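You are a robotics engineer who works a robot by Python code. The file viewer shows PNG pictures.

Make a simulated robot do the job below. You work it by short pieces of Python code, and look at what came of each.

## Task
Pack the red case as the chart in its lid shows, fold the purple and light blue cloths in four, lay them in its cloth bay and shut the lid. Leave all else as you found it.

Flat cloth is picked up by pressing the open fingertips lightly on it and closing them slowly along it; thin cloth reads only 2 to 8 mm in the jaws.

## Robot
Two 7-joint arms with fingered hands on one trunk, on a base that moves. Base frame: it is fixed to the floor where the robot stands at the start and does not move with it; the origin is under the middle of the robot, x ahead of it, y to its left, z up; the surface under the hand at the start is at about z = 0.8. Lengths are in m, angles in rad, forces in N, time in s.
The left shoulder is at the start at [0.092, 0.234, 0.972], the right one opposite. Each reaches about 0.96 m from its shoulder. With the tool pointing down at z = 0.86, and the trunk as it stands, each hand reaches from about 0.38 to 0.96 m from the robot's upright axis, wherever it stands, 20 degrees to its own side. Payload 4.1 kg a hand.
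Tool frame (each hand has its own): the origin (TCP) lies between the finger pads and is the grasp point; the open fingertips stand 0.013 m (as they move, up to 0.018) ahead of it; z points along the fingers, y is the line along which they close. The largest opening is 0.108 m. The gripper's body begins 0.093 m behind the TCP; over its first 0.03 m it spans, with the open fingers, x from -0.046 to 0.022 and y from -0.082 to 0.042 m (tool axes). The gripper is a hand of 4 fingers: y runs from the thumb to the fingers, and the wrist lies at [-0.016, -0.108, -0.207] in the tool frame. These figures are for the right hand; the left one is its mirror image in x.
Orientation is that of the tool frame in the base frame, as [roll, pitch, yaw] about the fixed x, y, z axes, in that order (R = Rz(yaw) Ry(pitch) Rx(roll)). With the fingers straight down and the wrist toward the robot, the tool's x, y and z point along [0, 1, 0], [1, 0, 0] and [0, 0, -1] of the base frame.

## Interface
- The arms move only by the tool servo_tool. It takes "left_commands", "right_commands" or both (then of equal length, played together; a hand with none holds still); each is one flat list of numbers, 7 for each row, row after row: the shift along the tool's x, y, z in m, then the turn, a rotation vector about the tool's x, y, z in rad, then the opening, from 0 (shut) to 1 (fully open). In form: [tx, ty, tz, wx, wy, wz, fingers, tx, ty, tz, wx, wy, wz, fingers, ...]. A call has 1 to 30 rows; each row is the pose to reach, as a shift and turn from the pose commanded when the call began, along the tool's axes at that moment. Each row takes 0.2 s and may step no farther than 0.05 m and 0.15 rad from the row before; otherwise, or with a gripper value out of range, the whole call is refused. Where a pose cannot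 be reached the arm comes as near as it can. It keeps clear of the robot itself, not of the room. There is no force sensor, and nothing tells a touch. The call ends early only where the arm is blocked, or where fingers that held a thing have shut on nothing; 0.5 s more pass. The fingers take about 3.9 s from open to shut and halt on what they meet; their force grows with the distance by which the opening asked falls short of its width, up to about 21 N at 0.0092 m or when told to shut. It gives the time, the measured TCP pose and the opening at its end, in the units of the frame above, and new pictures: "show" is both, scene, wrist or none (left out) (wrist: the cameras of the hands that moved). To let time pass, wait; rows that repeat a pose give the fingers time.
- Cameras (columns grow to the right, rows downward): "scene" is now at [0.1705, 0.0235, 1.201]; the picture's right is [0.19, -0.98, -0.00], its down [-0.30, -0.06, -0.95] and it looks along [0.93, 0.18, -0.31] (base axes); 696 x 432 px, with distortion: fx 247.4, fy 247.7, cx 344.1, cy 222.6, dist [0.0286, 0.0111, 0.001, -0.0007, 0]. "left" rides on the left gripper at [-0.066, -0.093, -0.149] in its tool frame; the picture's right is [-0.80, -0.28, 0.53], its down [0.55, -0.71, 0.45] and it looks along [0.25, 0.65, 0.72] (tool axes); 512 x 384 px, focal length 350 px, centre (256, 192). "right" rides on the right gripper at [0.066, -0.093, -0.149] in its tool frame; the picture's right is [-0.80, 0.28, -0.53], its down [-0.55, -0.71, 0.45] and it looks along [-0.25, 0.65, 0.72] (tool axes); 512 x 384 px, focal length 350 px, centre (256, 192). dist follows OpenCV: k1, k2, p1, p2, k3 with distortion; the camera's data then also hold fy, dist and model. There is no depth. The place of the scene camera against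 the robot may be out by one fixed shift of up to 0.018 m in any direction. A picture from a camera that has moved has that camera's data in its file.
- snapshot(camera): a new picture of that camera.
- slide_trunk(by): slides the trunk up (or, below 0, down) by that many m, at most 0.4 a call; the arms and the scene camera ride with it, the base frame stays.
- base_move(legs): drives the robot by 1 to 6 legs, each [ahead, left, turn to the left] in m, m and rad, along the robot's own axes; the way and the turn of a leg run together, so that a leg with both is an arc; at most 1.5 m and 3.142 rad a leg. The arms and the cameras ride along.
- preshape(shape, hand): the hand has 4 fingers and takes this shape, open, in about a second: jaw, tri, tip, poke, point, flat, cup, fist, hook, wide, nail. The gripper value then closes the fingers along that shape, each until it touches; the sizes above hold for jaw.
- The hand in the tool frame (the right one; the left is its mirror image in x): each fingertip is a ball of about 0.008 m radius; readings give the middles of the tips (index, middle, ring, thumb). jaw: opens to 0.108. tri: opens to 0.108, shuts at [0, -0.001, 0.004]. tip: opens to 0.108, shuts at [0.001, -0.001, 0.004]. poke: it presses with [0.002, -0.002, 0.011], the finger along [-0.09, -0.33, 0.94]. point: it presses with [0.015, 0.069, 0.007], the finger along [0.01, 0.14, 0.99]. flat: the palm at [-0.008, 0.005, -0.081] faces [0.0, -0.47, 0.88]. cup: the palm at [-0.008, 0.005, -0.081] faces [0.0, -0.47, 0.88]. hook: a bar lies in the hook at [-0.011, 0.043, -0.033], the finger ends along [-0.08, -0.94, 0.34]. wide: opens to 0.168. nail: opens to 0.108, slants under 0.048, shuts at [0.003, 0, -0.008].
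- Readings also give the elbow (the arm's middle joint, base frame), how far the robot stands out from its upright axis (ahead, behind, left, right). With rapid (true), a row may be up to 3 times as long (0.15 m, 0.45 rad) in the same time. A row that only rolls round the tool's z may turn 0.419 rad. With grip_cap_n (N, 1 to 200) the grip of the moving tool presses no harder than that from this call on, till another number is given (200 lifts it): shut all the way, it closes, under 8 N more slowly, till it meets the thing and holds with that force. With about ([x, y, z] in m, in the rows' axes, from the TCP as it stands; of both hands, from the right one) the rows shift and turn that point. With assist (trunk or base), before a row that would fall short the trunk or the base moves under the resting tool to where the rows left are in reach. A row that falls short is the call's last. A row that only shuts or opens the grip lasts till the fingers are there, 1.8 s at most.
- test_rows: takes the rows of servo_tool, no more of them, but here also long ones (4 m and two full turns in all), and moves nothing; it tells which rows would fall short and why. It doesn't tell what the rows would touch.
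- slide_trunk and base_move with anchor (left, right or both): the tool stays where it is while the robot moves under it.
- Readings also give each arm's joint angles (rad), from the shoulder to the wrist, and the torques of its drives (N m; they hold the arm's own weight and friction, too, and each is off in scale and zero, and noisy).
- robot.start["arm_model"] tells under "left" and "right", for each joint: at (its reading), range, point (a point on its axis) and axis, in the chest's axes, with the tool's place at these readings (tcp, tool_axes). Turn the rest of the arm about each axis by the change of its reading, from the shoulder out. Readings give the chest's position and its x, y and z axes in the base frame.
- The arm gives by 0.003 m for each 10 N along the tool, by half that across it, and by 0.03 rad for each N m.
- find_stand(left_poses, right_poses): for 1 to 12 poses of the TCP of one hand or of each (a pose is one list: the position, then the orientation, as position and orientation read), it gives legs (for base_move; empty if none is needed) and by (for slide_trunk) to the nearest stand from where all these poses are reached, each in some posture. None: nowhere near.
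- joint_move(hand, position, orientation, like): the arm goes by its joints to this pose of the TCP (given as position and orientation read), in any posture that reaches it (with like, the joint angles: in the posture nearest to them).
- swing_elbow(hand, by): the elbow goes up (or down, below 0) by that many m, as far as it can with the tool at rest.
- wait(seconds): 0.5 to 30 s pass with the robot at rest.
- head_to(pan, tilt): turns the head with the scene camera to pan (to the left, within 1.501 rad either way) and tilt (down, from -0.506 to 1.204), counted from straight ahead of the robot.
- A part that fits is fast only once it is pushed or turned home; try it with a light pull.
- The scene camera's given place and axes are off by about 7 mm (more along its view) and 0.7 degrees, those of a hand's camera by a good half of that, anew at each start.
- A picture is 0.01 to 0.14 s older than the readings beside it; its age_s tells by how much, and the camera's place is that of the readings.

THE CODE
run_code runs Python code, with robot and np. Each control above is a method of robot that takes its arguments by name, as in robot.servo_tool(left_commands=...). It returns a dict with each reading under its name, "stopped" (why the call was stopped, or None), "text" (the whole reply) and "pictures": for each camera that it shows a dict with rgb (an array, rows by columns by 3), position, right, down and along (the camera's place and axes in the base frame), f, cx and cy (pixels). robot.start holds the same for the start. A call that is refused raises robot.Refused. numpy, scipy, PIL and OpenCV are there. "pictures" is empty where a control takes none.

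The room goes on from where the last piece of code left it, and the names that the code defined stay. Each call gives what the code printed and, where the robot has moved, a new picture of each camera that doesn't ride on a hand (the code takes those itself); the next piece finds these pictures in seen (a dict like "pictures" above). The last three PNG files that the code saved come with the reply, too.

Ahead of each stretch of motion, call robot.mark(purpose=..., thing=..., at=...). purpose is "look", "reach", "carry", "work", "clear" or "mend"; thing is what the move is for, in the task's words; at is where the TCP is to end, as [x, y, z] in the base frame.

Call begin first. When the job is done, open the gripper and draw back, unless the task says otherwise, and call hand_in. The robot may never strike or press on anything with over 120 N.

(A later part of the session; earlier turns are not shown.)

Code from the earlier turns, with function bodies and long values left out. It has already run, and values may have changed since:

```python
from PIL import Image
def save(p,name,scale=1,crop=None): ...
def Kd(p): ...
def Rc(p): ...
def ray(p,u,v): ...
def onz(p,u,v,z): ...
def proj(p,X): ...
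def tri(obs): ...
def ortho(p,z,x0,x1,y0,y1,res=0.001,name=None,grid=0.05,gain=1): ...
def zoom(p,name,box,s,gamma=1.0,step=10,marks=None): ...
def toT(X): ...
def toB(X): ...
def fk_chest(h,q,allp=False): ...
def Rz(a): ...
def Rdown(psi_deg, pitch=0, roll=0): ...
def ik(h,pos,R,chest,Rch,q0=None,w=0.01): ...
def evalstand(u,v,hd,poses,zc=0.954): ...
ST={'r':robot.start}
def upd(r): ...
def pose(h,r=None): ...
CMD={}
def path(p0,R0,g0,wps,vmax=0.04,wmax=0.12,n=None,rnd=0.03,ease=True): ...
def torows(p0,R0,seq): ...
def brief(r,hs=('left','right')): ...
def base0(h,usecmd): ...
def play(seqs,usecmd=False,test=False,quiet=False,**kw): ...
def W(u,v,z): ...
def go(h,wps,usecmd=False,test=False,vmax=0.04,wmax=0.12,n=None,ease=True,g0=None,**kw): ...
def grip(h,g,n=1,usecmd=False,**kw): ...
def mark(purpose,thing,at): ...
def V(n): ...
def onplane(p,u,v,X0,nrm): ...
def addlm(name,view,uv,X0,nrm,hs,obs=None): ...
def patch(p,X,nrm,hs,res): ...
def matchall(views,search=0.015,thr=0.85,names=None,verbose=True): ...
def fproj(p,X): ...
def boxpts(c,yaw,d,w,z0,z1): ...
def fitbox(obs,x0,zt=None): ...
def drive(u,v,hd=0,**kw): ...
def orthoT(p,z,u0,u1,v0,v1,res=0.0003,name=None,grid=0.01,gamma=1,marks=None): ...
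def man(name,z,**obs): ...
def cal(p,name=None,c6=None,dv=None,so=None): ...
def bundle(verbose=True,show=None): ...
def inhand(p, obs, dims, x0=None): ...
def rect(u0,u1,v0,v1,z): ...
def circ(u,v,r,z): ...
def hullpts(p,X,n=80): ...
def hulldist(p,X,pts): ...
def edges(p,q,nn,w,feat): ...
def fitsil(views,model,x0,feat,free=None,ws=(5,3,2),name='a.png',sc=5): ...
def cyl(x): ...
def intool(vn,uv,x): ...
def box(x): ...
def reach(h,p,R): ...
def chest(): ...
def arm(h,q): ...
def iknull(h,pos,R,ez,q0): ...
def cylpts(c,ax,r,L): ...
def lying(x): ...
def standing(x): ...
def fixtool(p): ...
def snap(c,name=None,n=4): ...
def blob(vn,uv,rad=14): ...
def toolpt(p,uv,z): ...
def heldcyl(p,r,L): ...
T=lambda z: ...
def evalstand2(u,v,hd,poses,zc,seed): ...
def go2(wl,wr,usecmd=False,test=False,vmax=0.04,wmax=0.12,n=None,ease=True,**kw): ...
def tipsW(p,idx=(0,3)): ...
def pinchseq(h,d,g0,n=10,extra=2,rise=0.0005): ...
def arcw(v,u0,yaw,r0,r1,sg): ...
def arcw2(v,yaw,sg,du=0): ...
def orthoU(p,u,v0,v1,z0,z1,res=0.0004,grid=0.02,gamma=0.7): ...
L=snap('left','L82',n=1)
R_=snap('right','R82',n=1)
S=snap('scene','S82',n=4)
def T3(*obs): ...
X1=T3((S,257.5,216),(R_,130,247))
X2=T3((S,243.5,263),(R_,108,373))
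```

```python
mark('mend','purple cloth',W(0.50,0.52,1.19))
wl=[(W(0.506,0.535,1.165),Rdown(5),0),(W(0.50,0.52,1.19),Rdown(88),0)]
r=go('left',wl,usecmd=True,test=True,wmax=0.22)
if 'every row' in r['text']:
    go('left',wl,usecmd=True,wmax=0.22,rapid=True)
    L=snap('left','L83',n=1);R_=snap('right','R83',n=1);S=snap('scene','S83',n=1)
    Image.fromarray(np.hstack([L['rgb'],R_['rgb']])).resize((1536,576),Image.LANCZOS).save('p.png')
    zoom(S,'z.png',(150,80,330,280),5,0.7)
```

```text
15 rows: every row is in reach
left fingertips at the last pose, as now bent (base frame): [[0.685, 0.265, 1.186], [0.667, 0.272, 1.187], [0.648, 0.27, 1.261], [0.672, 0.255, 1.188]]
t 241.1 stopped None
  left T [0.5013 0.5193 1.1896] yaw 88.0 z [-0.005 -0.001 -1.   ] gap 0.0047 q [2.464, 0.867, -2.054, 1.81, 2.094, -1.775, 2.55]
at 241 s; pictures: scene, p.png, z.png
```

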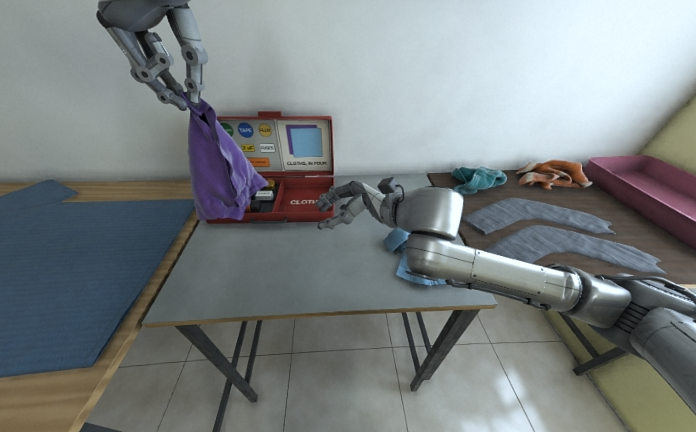

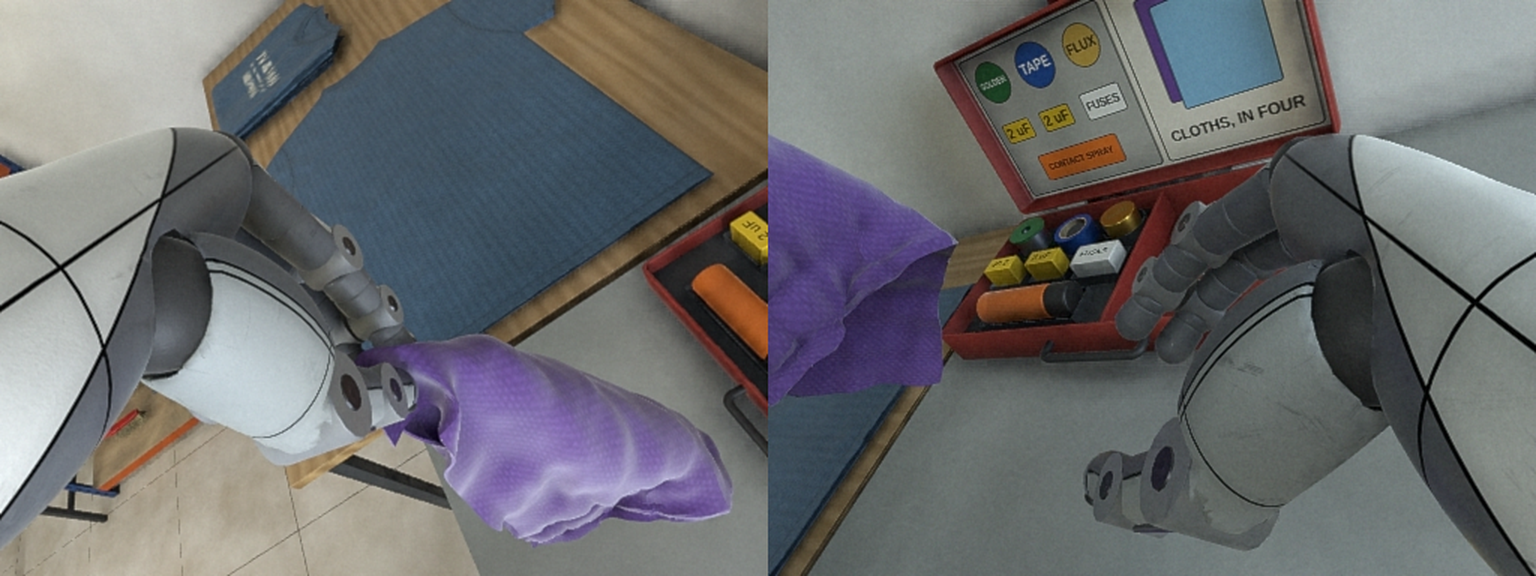

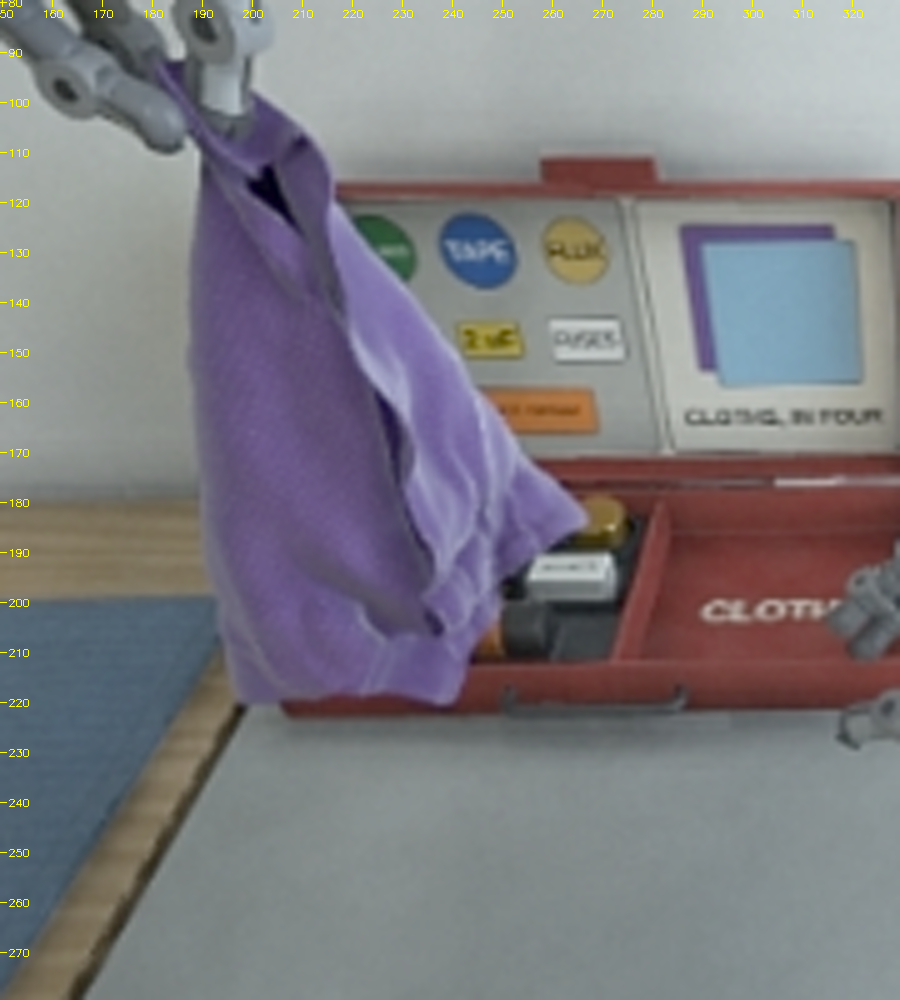

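```python
S=snap('scene','S84',n=6);L=snap('left','L84',n=1);R_=snap('right','R84',n=1)
zoom(S,'z.png',(175,90,275,230),9,0.7,step=5)
zoom(L,'l.png',(230,200,500,384),4.2,0.8)
zoom(R_,'r.png',(0,80,160,290),5,0.6)
```

```text
at 244 s; pictures: z.png, l.png, r.png
```

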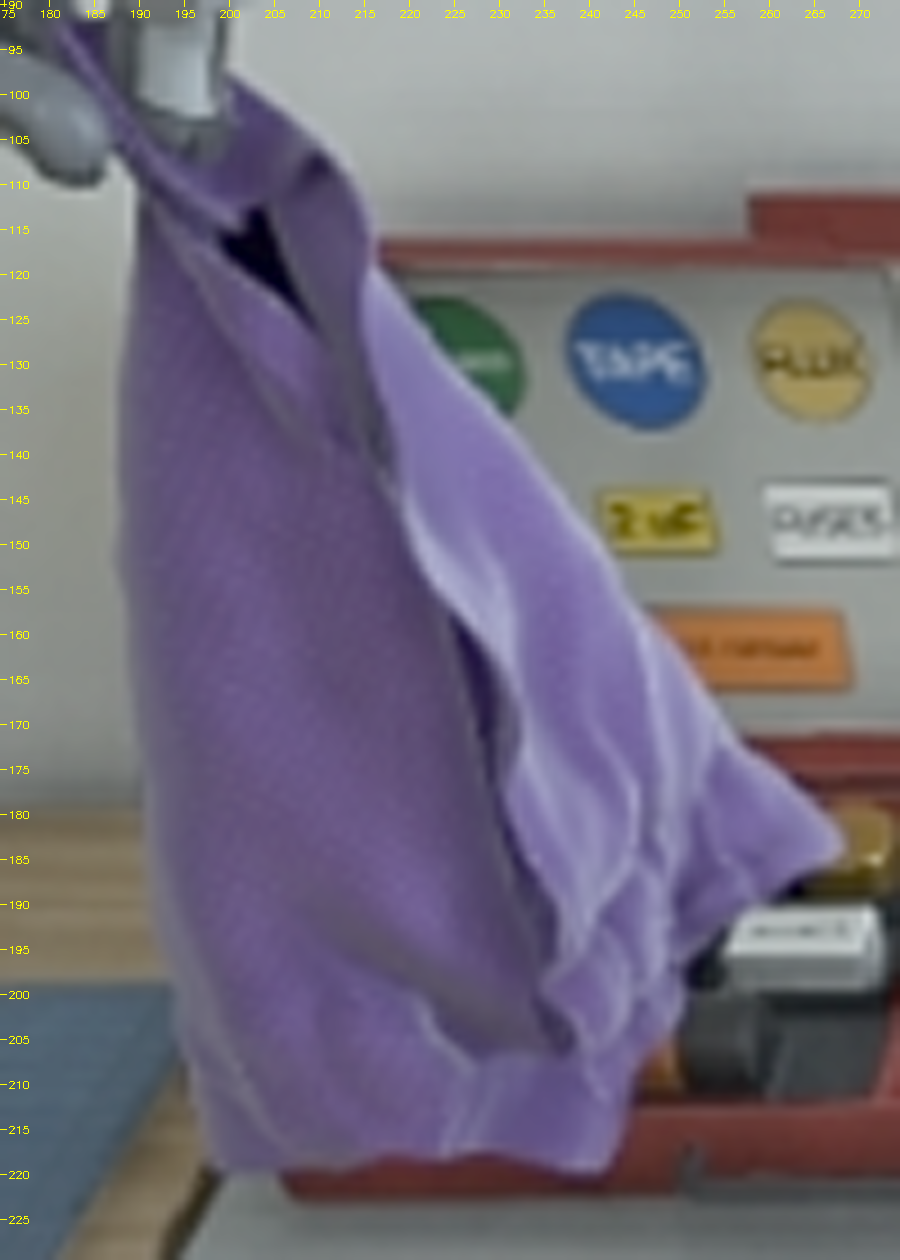

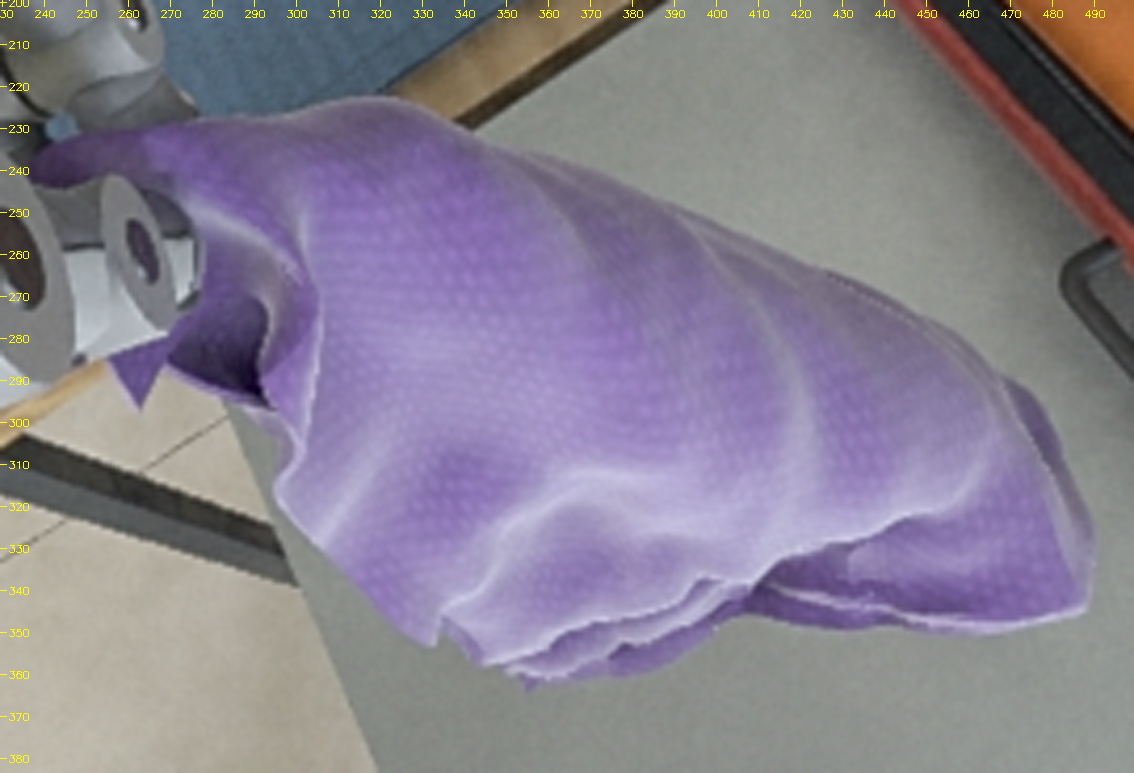

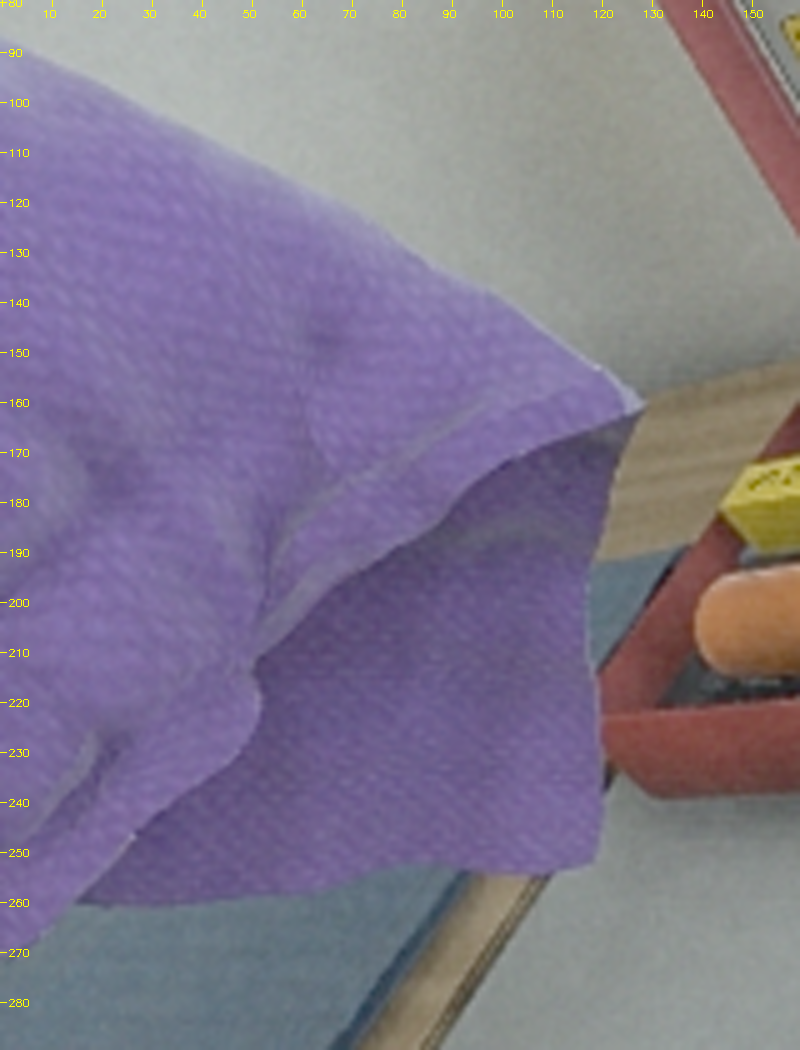

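```python
XBR=T3((S,241.5,219.5),(R_,118,252))
XV3=T3((S,268,184.5),(R_,128,160),(L,487,343))
XBL=T3((S,241.5,211.5),(L,355,363));print(proj(R_,XBL))
XBL=T3((S,235,199.5),(L,333,352));print(proj(R_,XBL))
XBL=T3((S,231,178),(L,333,352));print(proj(R_,XBL))
tp=pose('left')[0]
for px in [(237.5,206),(228,207.5),(224,218),(198,219),(221,200)]:
    o=S['position'];d=ray(S,*px);d=d/np.linalg.norm(d)
    ts=np.linspace(0.4,0.75,351);X=o+ts[:,None]*d;dist=np.linalg.norm(X-tp,axis=1)
    print(px,'min dist %.3f'%dist.min(),[np.round(toT(X[ts>ts[dist.argmin()]][np.argmin(abs(dist[ts>ts[dist.argmin()]]-D))]),3) for D in (0.21,0.22,0.235)])
```

```text
[0.5534 0.5354 0.9027] [array([-0.1, -0.4]), array([0.4, 1. ])] dist to left tcp 0.292
[0.5758 0.4582 0.9881] [array([-0.2, -0.6]), array([-0. ,  2.1]), array([1.1, 0.7])] dist to left tcp 0.223
[0.4726 0.4897 0.9939] [array([-0.2, -0. ]), array([0.2, 0.3])] dist to left tcp 0.200
[[  3.1183 270.7463]]
[0.4691 0.495  1.0267] [array([-2.1, -0.2]), array([3. , 3.5])] dist to left tcp 0.168
[[-54.2712 243.6989]]
[0.4799 0.4889 1.0659] [array([0.3, 0. ]), array([-0.5, -0.5])] dist to left tcp 0.129
[[-102.6221  180.63  ]]
(237.5, 206) min dist 0.170 [array([0.508, 0.51 , 0.98 ]), array([0.52 , 0.516, 0.97 ]), array([0.536, 0.524, 0.957])]
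(228, 207.5) min dist 0.168 [array([0.504, 0.529, 0.98 ]), array([0.515, 0.535, 0.971]), array([0.532, 0.544, 0.958])]
(224, 218) min dist 0.182 [array([0.468, 0.525, 0.982]), array([0.481, 0.533, 0.971]), array([0.498, 0.543, 0.956])]
(198, 219) min dist 0.179 [array([0.458, 0.568, 0.99 ]), array([0.47 , 0.576, 0.98 ]), array([0.487, 0.588, 0.965])]
(221, 200) min dist 0.154 [array([0.526, 0.548, 0.983]), array([0.536, 0.555, 0.975]), array([0.551, 0.563, 0.964])]
at 244 s; pictures: none, as the robot has not moved
```

```python
for a in [((S,250.5,202),(R_,52,222)),((S,250,197),(R_,50,210)),((S,245,207),(R_,26,247)),((S,235,199.5),(L,345,358)),((S,236,197),(L,345,358))]: T3(*a)
XBL=tri([(S,241.5,211.5),(L,355,363)])[0]
c,Rch=chest();q0=np.array(ST['r']['right_joint angles'])
for y,ro in [(60,-50),(60,-70),(75,-50),(75,-70),(75,-85),(90,-70)]:
    R=Rdown(y,0,ro);p=W(0.485,0.485,1.008)
    q,e,er=ik('right',p,R,c,Rch,q0);pts=arm('right',q)
    print(y,ro,np.round(q,2),'%.3f %.3f'%(e,er),'elbow',np.round(pts[3],2),'wrist',np.round(pts[5],2),end=' ')
    reach('right',p,R)
```

```text
[0.5104 0.4818 0.9912] [array([-0.2, -1.4]), array([1.1, 4. ])] dist to left tcp 0.202
[0.5166 0.4822 0.9983] [array([-0.1, -0.9]), array([0.7, 2.6])] dist to left tcp 0.195
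[0.4903 0.4876 0.9925] [array([-0.1, -0.7]), array([0.6, 2. ])] dist to left tcp 0.200
[0.4737 0.4923 1.0226] [array([0.8, 0. ]), array([-1.2, -1.3])] dist to left tcp 0.171
[0.4753 0.4904 1.0273] [array([0.3, 0. ]), array([-0.4, -0.5])] dist to left tcp 0.167
60 -50 [ 1.77  0.28 -1.57  2.    0.62 -1.57  0.88] 0.000 0.000 elbow [0.39 0.14 1.21] wrist [0.3  0.47 1.15] every row is in reach
60 -70 [ 1.83  0.16 -1.74  1.97  0.45 -1.75  0.86] 0.000 0.000 elbow [0.38 0.19 1.22] wrist [0.27 0.49 1.09] every row is in reach
75 -50 [ 1.75  0.4  -1.6   2.08  0.51 -1.32  0.75] 0.000 0.000 elbow [0.4  0.09 1.22] wrist [0.31 0.42 1.15] every row is in reach
75 -70 [ 1.77  0.3  -1.77  2.08  0.23 -1.54  0.77] 0.000 0.000 elbow [0.39 0.13 1.21] wrist [0.27 0.43 1.09] every row is in reach
75 -85 [ 1.78  0.21 -1.91  2.02  0.04 -1.69  0.73] 0.000 0.000 elbow [0.39 0.16 1.2 ] wrist [0.26 0.43 1.04] every row is in reach
90 -70 [ 1.69  0.44 -1.77  2.13  0.02 -1.25  0.65] 0.000 0.000 elbow [0.4  0.07 1.2 ] wrist [0.3  0.38 1.09] every row is in reach
at 244 s; pictures: scene
```

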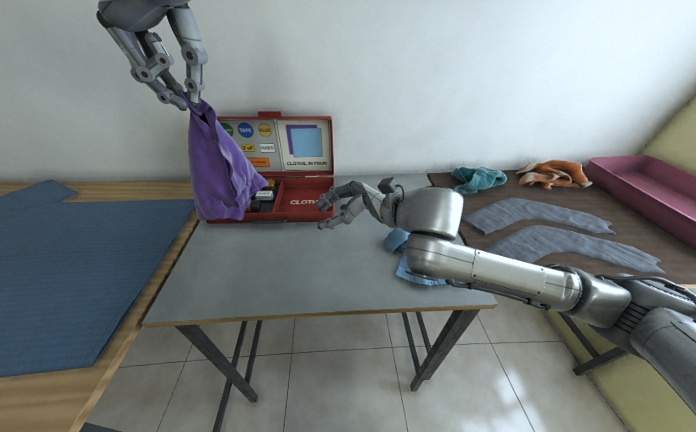

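```python
Rg=Rdown(80,0,-65);pg=W(0.487,0.487,1.008);pp=pg-Rg[:,2]*0.055
print(toT(pp))
mark('mend','purple cloth',pg)
wr=[(W(0.44,0.37,1.02),Rdown(40,0,0),0.3),(W(0.415,0.46,1.04),Rdown(72,0,-52),0.25),(pp,Rg,0.22)]
r=go('right',wr,usecmd=True,test=True,wmax=0.2)
if 'every row' in r['text']:
    go('right',wr,usecmd=True,wmax=0.2,rapid=True)
    L=snap('left','L85',n=1);R_=snap('right','R85',n=1);S=snap('scene','S85',n=1)
    Image.fromarray(np.hstack([L['rgb'],R_['rgb']])).resize((1536,576),Image.LANCZOS).save('p.png')
    zoom(R_,'r.png',(60,90,340,350),4,0.7,marks=[XBL,pg])
    print(toT(ST['r']['right_elbow']),ST['r']['left_finger_gap'])
```

```text
[0.4379 0.4957 1.0312]
15 rows: every row is in reach
right fingertips at the last pose, as now bent (base frame): [[0.621, 0.289, 1.022], [0.629, 0.285, 1.039], [0.566, 0.283, 1.081], [0.591, 0.239, 1.032]]
t 247.5 stopped None
  right T [0.4377 0.4948 1.0315] yaw 79.9 z [ 0.892 -0.158 -0.423] gap 0.0229 q [1.908, 0.33, -1.756, 2.22, 0.337, -1.489, 0.866]
[0.3797 0.1391 1.266 ] 0.0047
at 248 s; pictures: scene, p.png, r.png
```

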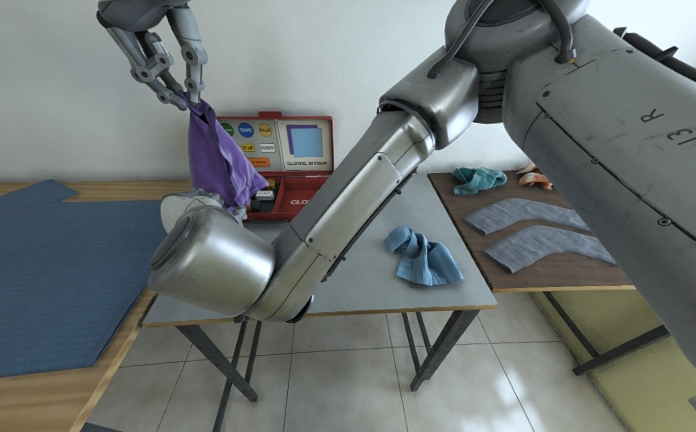

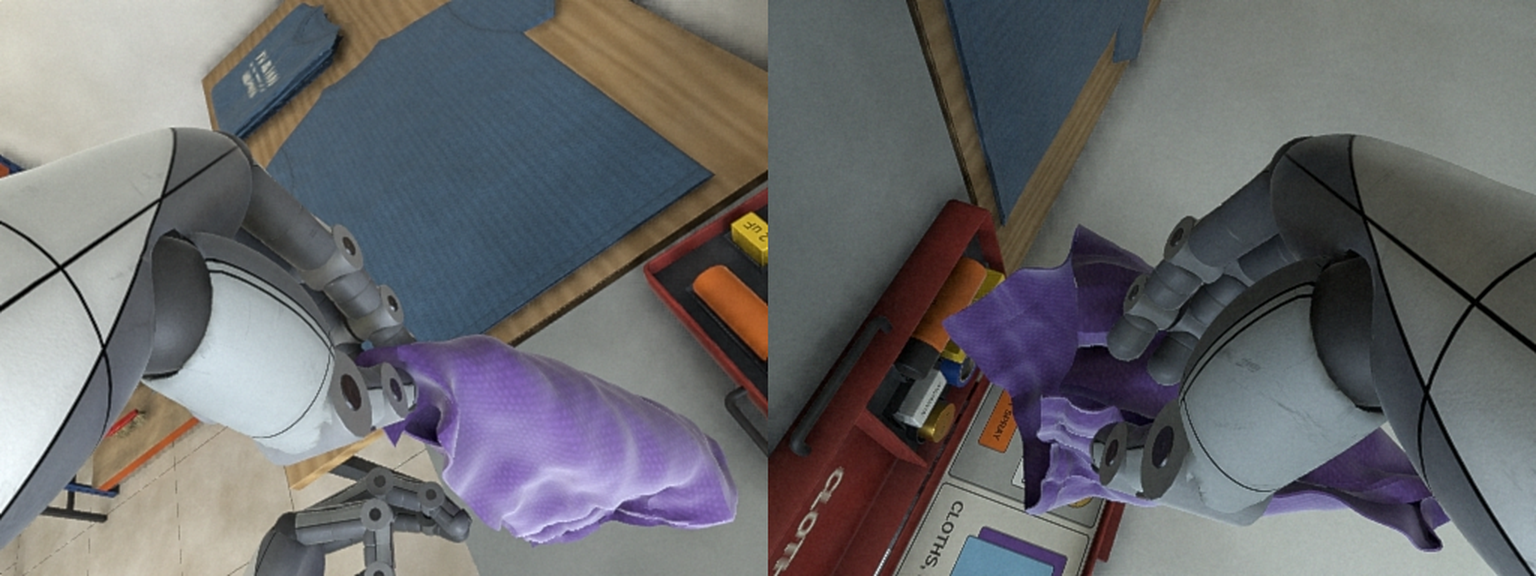

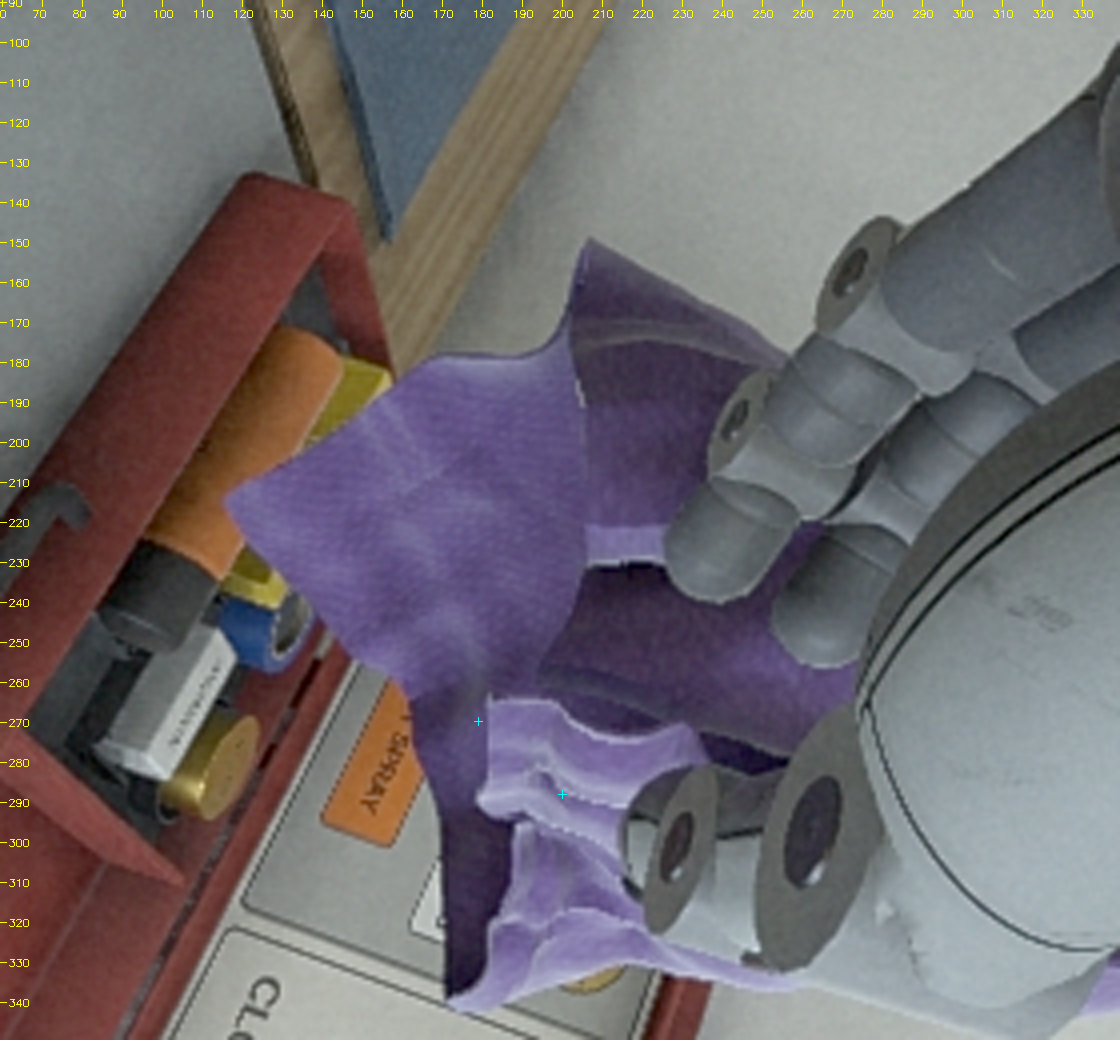

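```python
S84=V('S84')
XBL=T3((L,355,363),(R_,182,263.5))
XTR=T3((S84,237.5,206),(R_,194,258))
T3((S84,224,218),(R_,206,231))
T3((S84,235,199.5),(R_,228,271));T3((L,345,358),(R_,228,271))
T3((S84,250.5,202),(R_,179,290))
print(np.round(Rg.T@(XBL-pg),4),np.round(Rg.T@(XTR-pg),4))
```

```text
[0.4722 0.4927 0.9939] [array([-0.9, -1.1]), array([-1.1,  1.6])] dist to left tcp 0.200
[0.4874 0.5023 0.9963] [array([-1., -0.]), array([-1.8,  2.4])] dist to left tcp 0.195
[0.441  0.5078 1.0059] [array([ 0.9, -0.1]), array([ 1.5, -2.2])] dist to left tcp 0.194
[0.4759 0.4973 1.0212] [array([-1.4, -0. ]), array([-2.2,  3.4])] dist to left tcp 0.172
[0.4728 0.4958 1.0212] [array([-2.7, -2.9]), array([-2.9,  4.2])] dist to left tcp 0.173
[0.506  0.4831 0.9916] [array([-1.4, -0.2]), array([-2.7,  3.2])] dist to left tcp 0.202
[ 0.0194  0.003  -0.0081] [0.0116 0.0151 0.0029]
at 248 s; pictures: none, as the robot has not moved
```

```python
print(ST['r']['right_fingertips'])
p1=pg+Rg@[0,-0.0095,-0.035];p2=pg+Rg@[0,-0.0095,-0.012]
go('right',[(p1,Rg,0.22,0.012),(p2,Rg,0.22,0.01)],usecmd=True)
L=snap('left','L86',n=1);R_=snap('right','R86',n=1)
zoom(R_,'r.png',(110,140,320,350),5,0.7)
zoom(L,'l.png',(250,260,420,384),6,0.8)
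```

```text
[[0.0084, 0.0196, 0.0047], [-0.0098, 0.0204, 0.0044], [-0.0268, -0.0082, -0.0588], [-0.0006, -0.0202, 0.003]]
t 249.7 stopped None
  right T [0.4749 0.4789 1.0134] yaw 80.0 z [ 0.892 -0.155 -0.424] gap 0.0229 q [1.861, 0.386, -1.812, 2.169, 0.258, -1.389, 0.852]
at 250 s; pictures: scene, r.png, l.png
```

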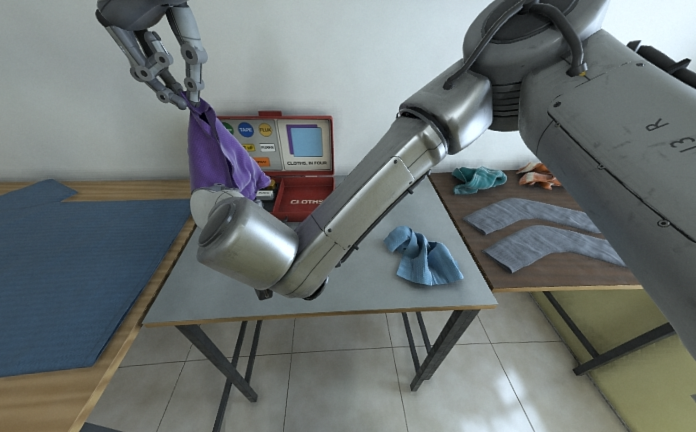

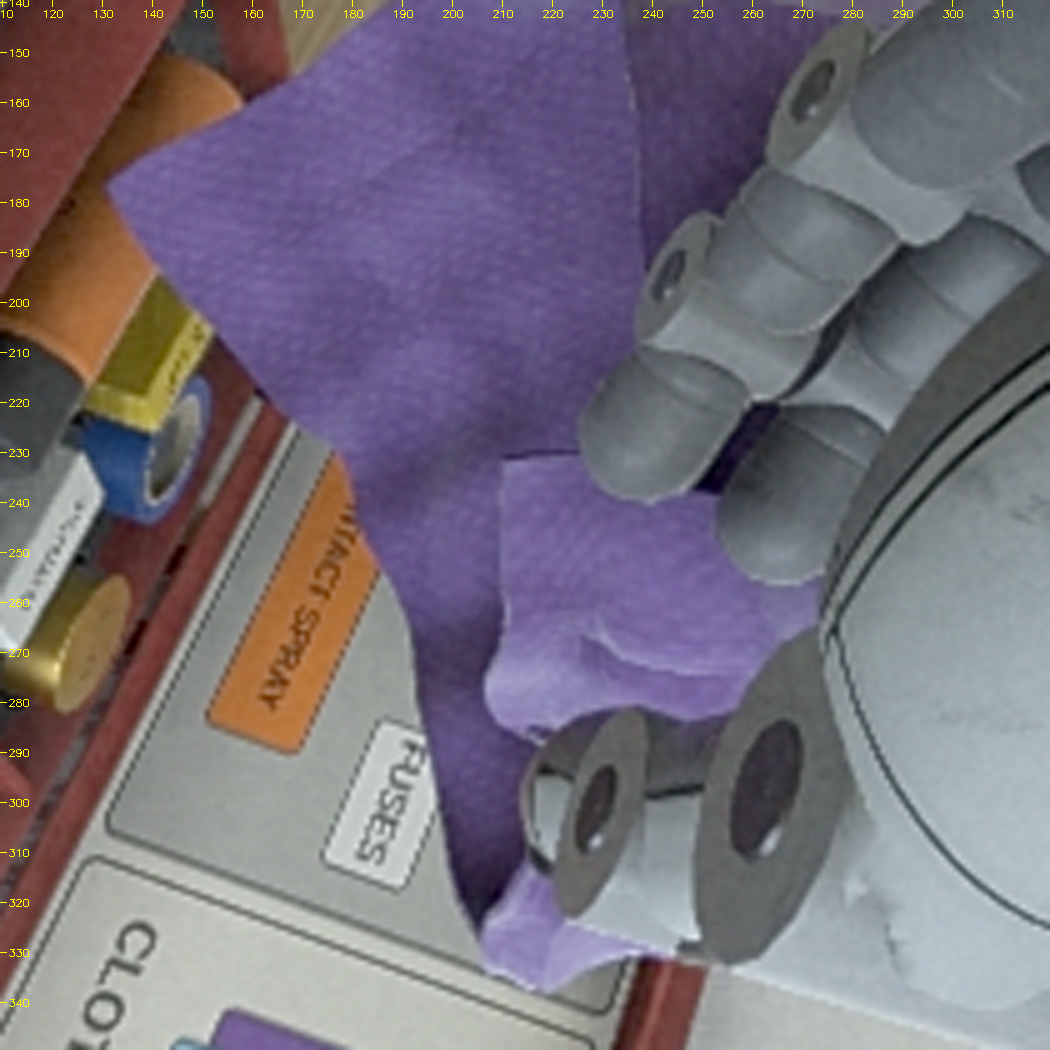

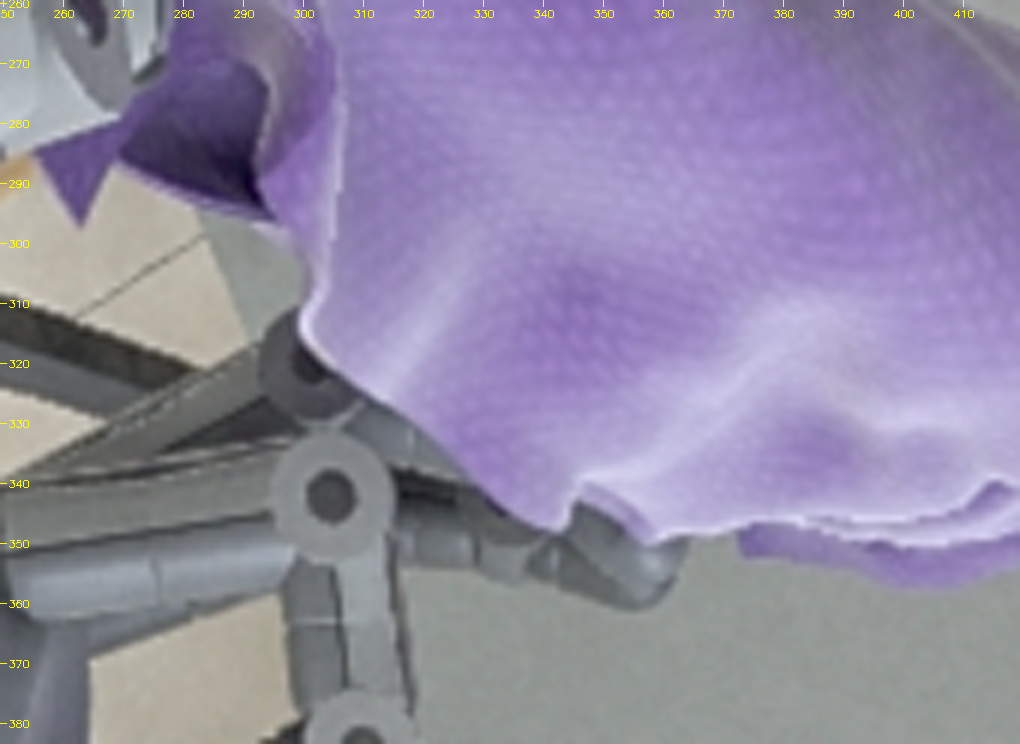

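```python
XBL=T3((L,373,350),(R_,210,232))
p,R=pose('right');print('corner in tool',np.round(R.T@(XBL-p),4))
X=T3((L,358,349),(R_,250,238));print(np.round(R.T@(X-p),4))
X=T3((L,405,357),(R_,207,277));print(np.round(R.T@(X-p),4))
print(proj(L,[p+R@np.array(t) for t in ST['r']['right_fingertips']]))
save(R_,'r.png',2);save(L,'l.png',2)
```

```text
[0.4914 0.4956 0.9874] [array([-0.6, -0.6]), array([-0.6,  0.9])] dist to left tcp 0.204
corner in tool [0.018  0.0193 0.0231]
[0.4848 0.497  1.0111] [array([-0.8, -0.7]), array([-0.8,  1.2])] dist to left tcp 0.181
[-0.0006  0.0196  0.007 ]
[0.5144 0.4771 0.9927] [array([0.2, 0.3]), array([ 0.2, -0.4])] dist to left tcp 0.202
[0.0022 0.0051 0.0443]
[[353.654  351.1676]
 [354.9531 345.5347]
 [289.6077 397.4575]
 [369.6322 401.1478]]
at 250 s; pictures: r.png, l.png
```

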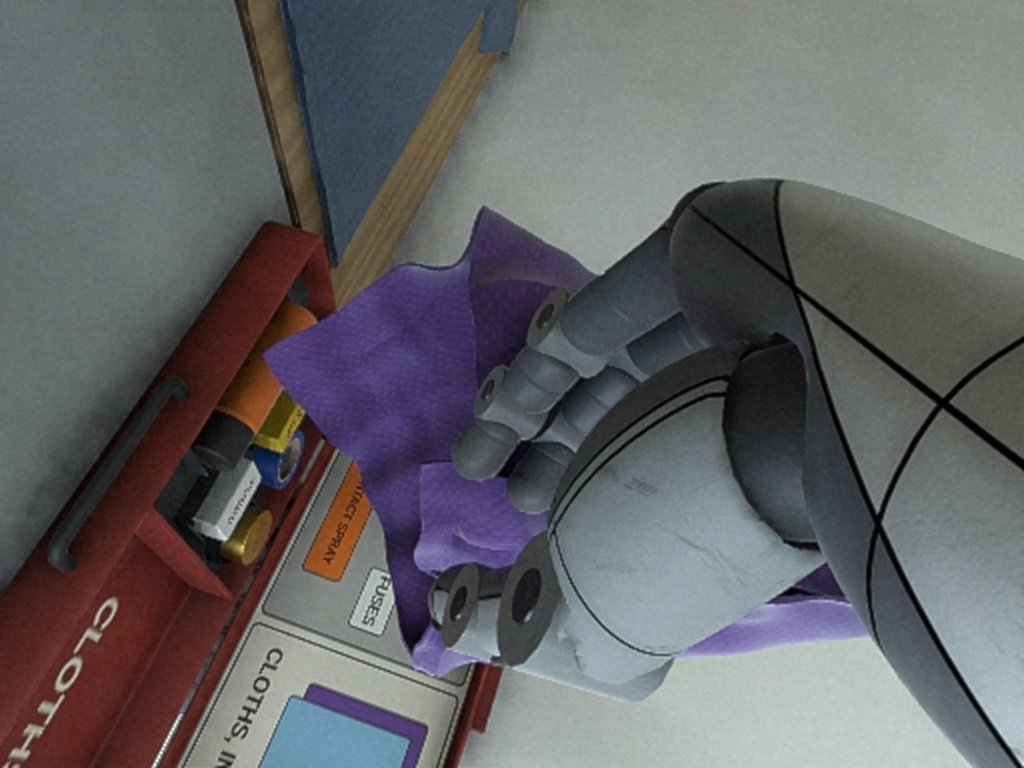

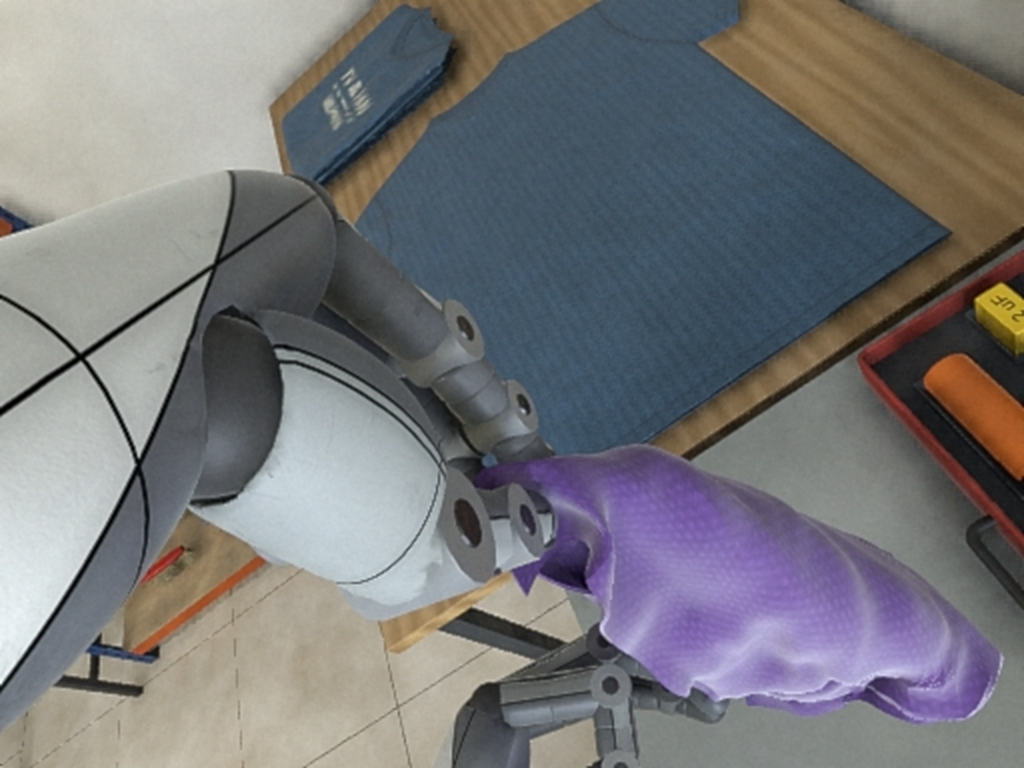

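```python
p0,R0=CMD['right']
go('right',[(p0+Rg@[0.001,0.001,-0.02],Rg,0.28,0.012),(p0+Rg@[0.002,0.006,-0.018],Rg,0.32,0.005),(p0+Rg@[0.004,0.006,0.016],Rg,0.32,0.01)],usecmd=True)
L=snap('left','L87',n=1);R_=snap('right','R87',n=1)
zoom(R_,'r.png',(110,140,320,350),5,0.7)
zoom(L,'l.png',(270,260,440,384),6,0.8)
```

```text
t 253.1 stopped None
  right T [0.4882 0.482  1.0029] yaw 80.0 z [ 0.892 -0.155 -0.424] gap 0.0332 q [1.84, 0.379, -1.829, 2.124, 0.234, -1.354, 0.85]
at 253 s; pictures: scene, r.png, l.png
```

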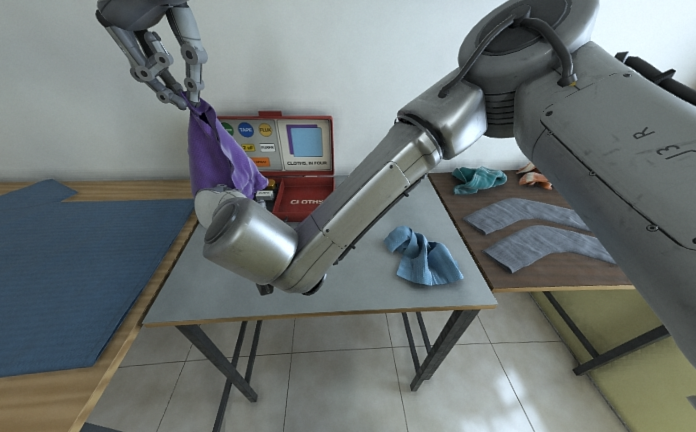

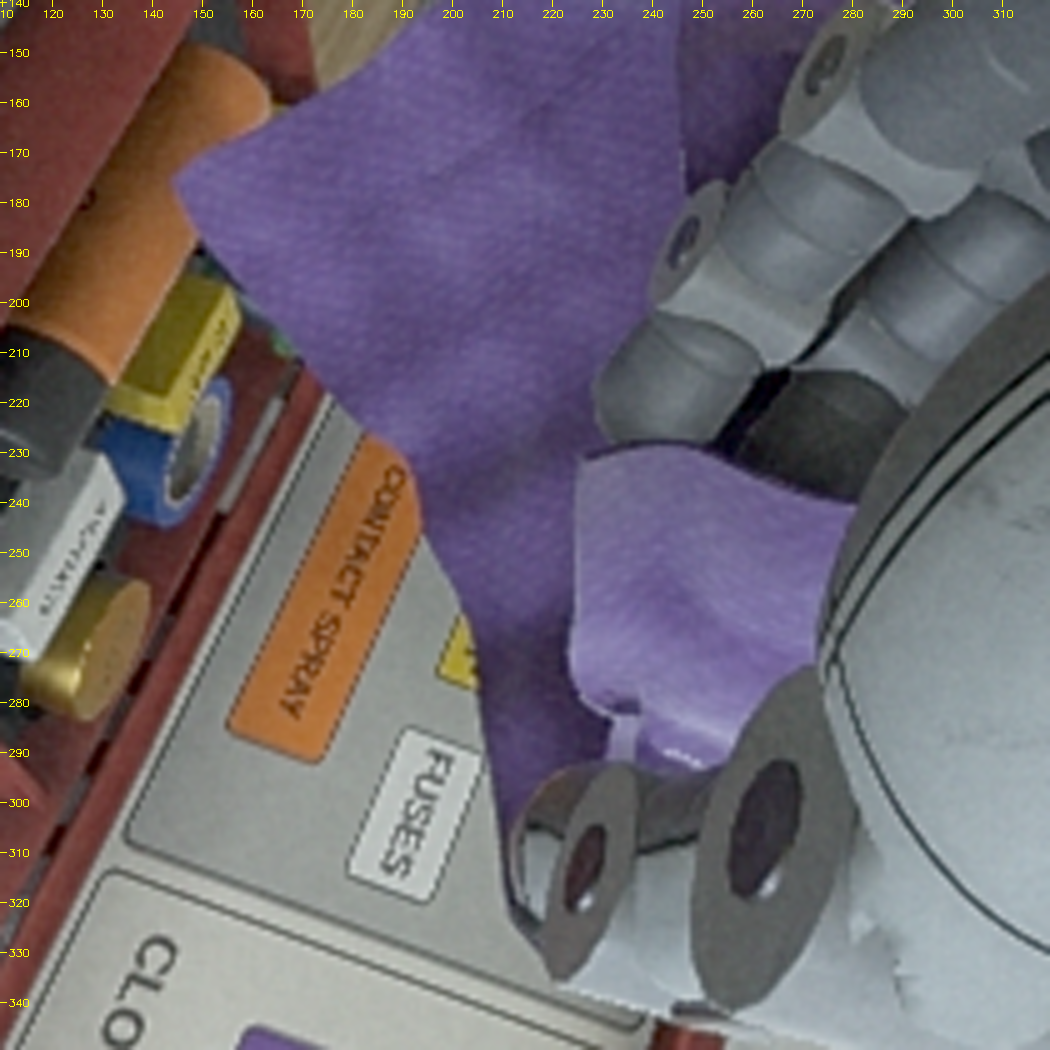

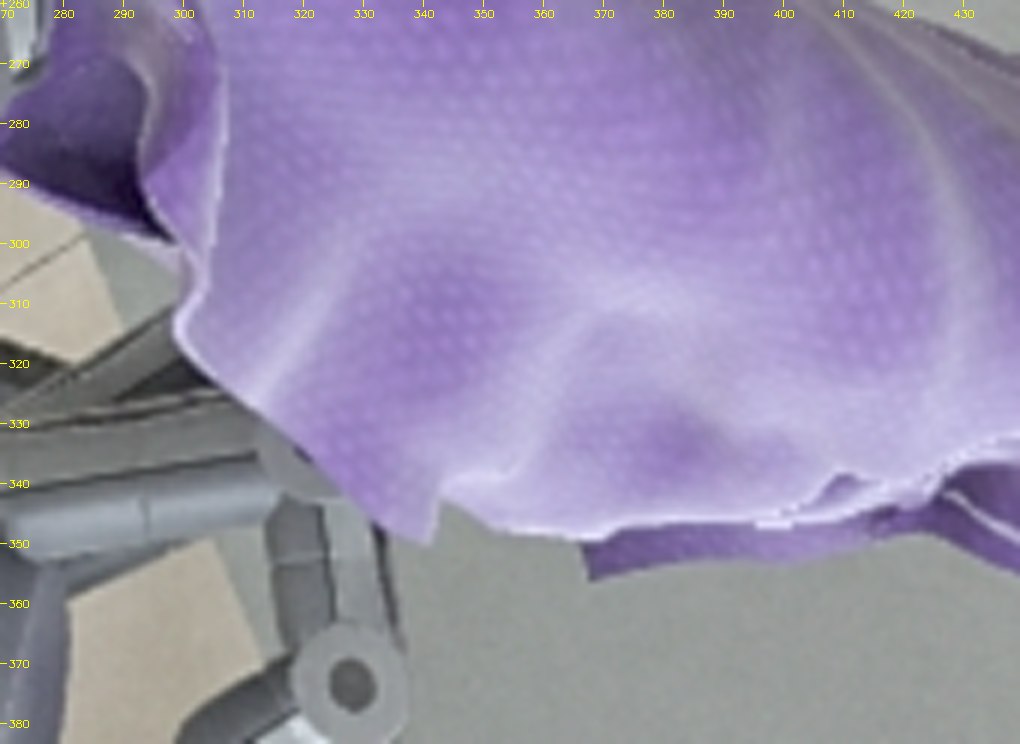

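```python
XBL=T3((L,367,356),(R_,225,231))
p,R=pose('right');c_=R.T@(XBL-p);print('corner in tool',np.round(c_,4))
p0,R0=CMD['right']
dz=float(np.clip(c_[2]+0.007,0,0.012));dx=float(np.clip(c_[0]-0.018,-0.006,0.006))
print(dx,dz)
seq=[(p0+Rg@[dx/2,0,dz/2],Rg,0.32),(p0+Rg@[dx,0,dz],Rg,0.28)]+[(p0+Rg@[dx,0.001*k,dz],Rg,max(0,0.28-0.05*k)) for k in range(1,8)]
play({'right':seq},usecmd=True,grip_cap_n=8)
L=snap('left','L88',n=1);R_=snap('right','R88',n=1)
zoom(R_,'r.png',(110,140,320,350),5,0.7)
zoom(L,'l.png',(270,260,440,384),6,0.8)
```

```text
[0.4839 0.4936 0.9876] [array([-0.6, -0.5]), array([-0.6,  0.9])] dist to left tcp 0.204
corner in tool [0.0165 0.0106 0.0008]
-0.0014762079821656025 0.007791297765603066
t 256.2 stopped None
  right T [0.4975 0.488  1.0009] yaw 80.0 z [ 0.892 -0.155 -0.424] gap 0.0 q [1.833, 0.37, -1.826, 2.086, 0.234, -1.33, 0.84]
at 256 s; pictures: scene, r.png, l.png
```

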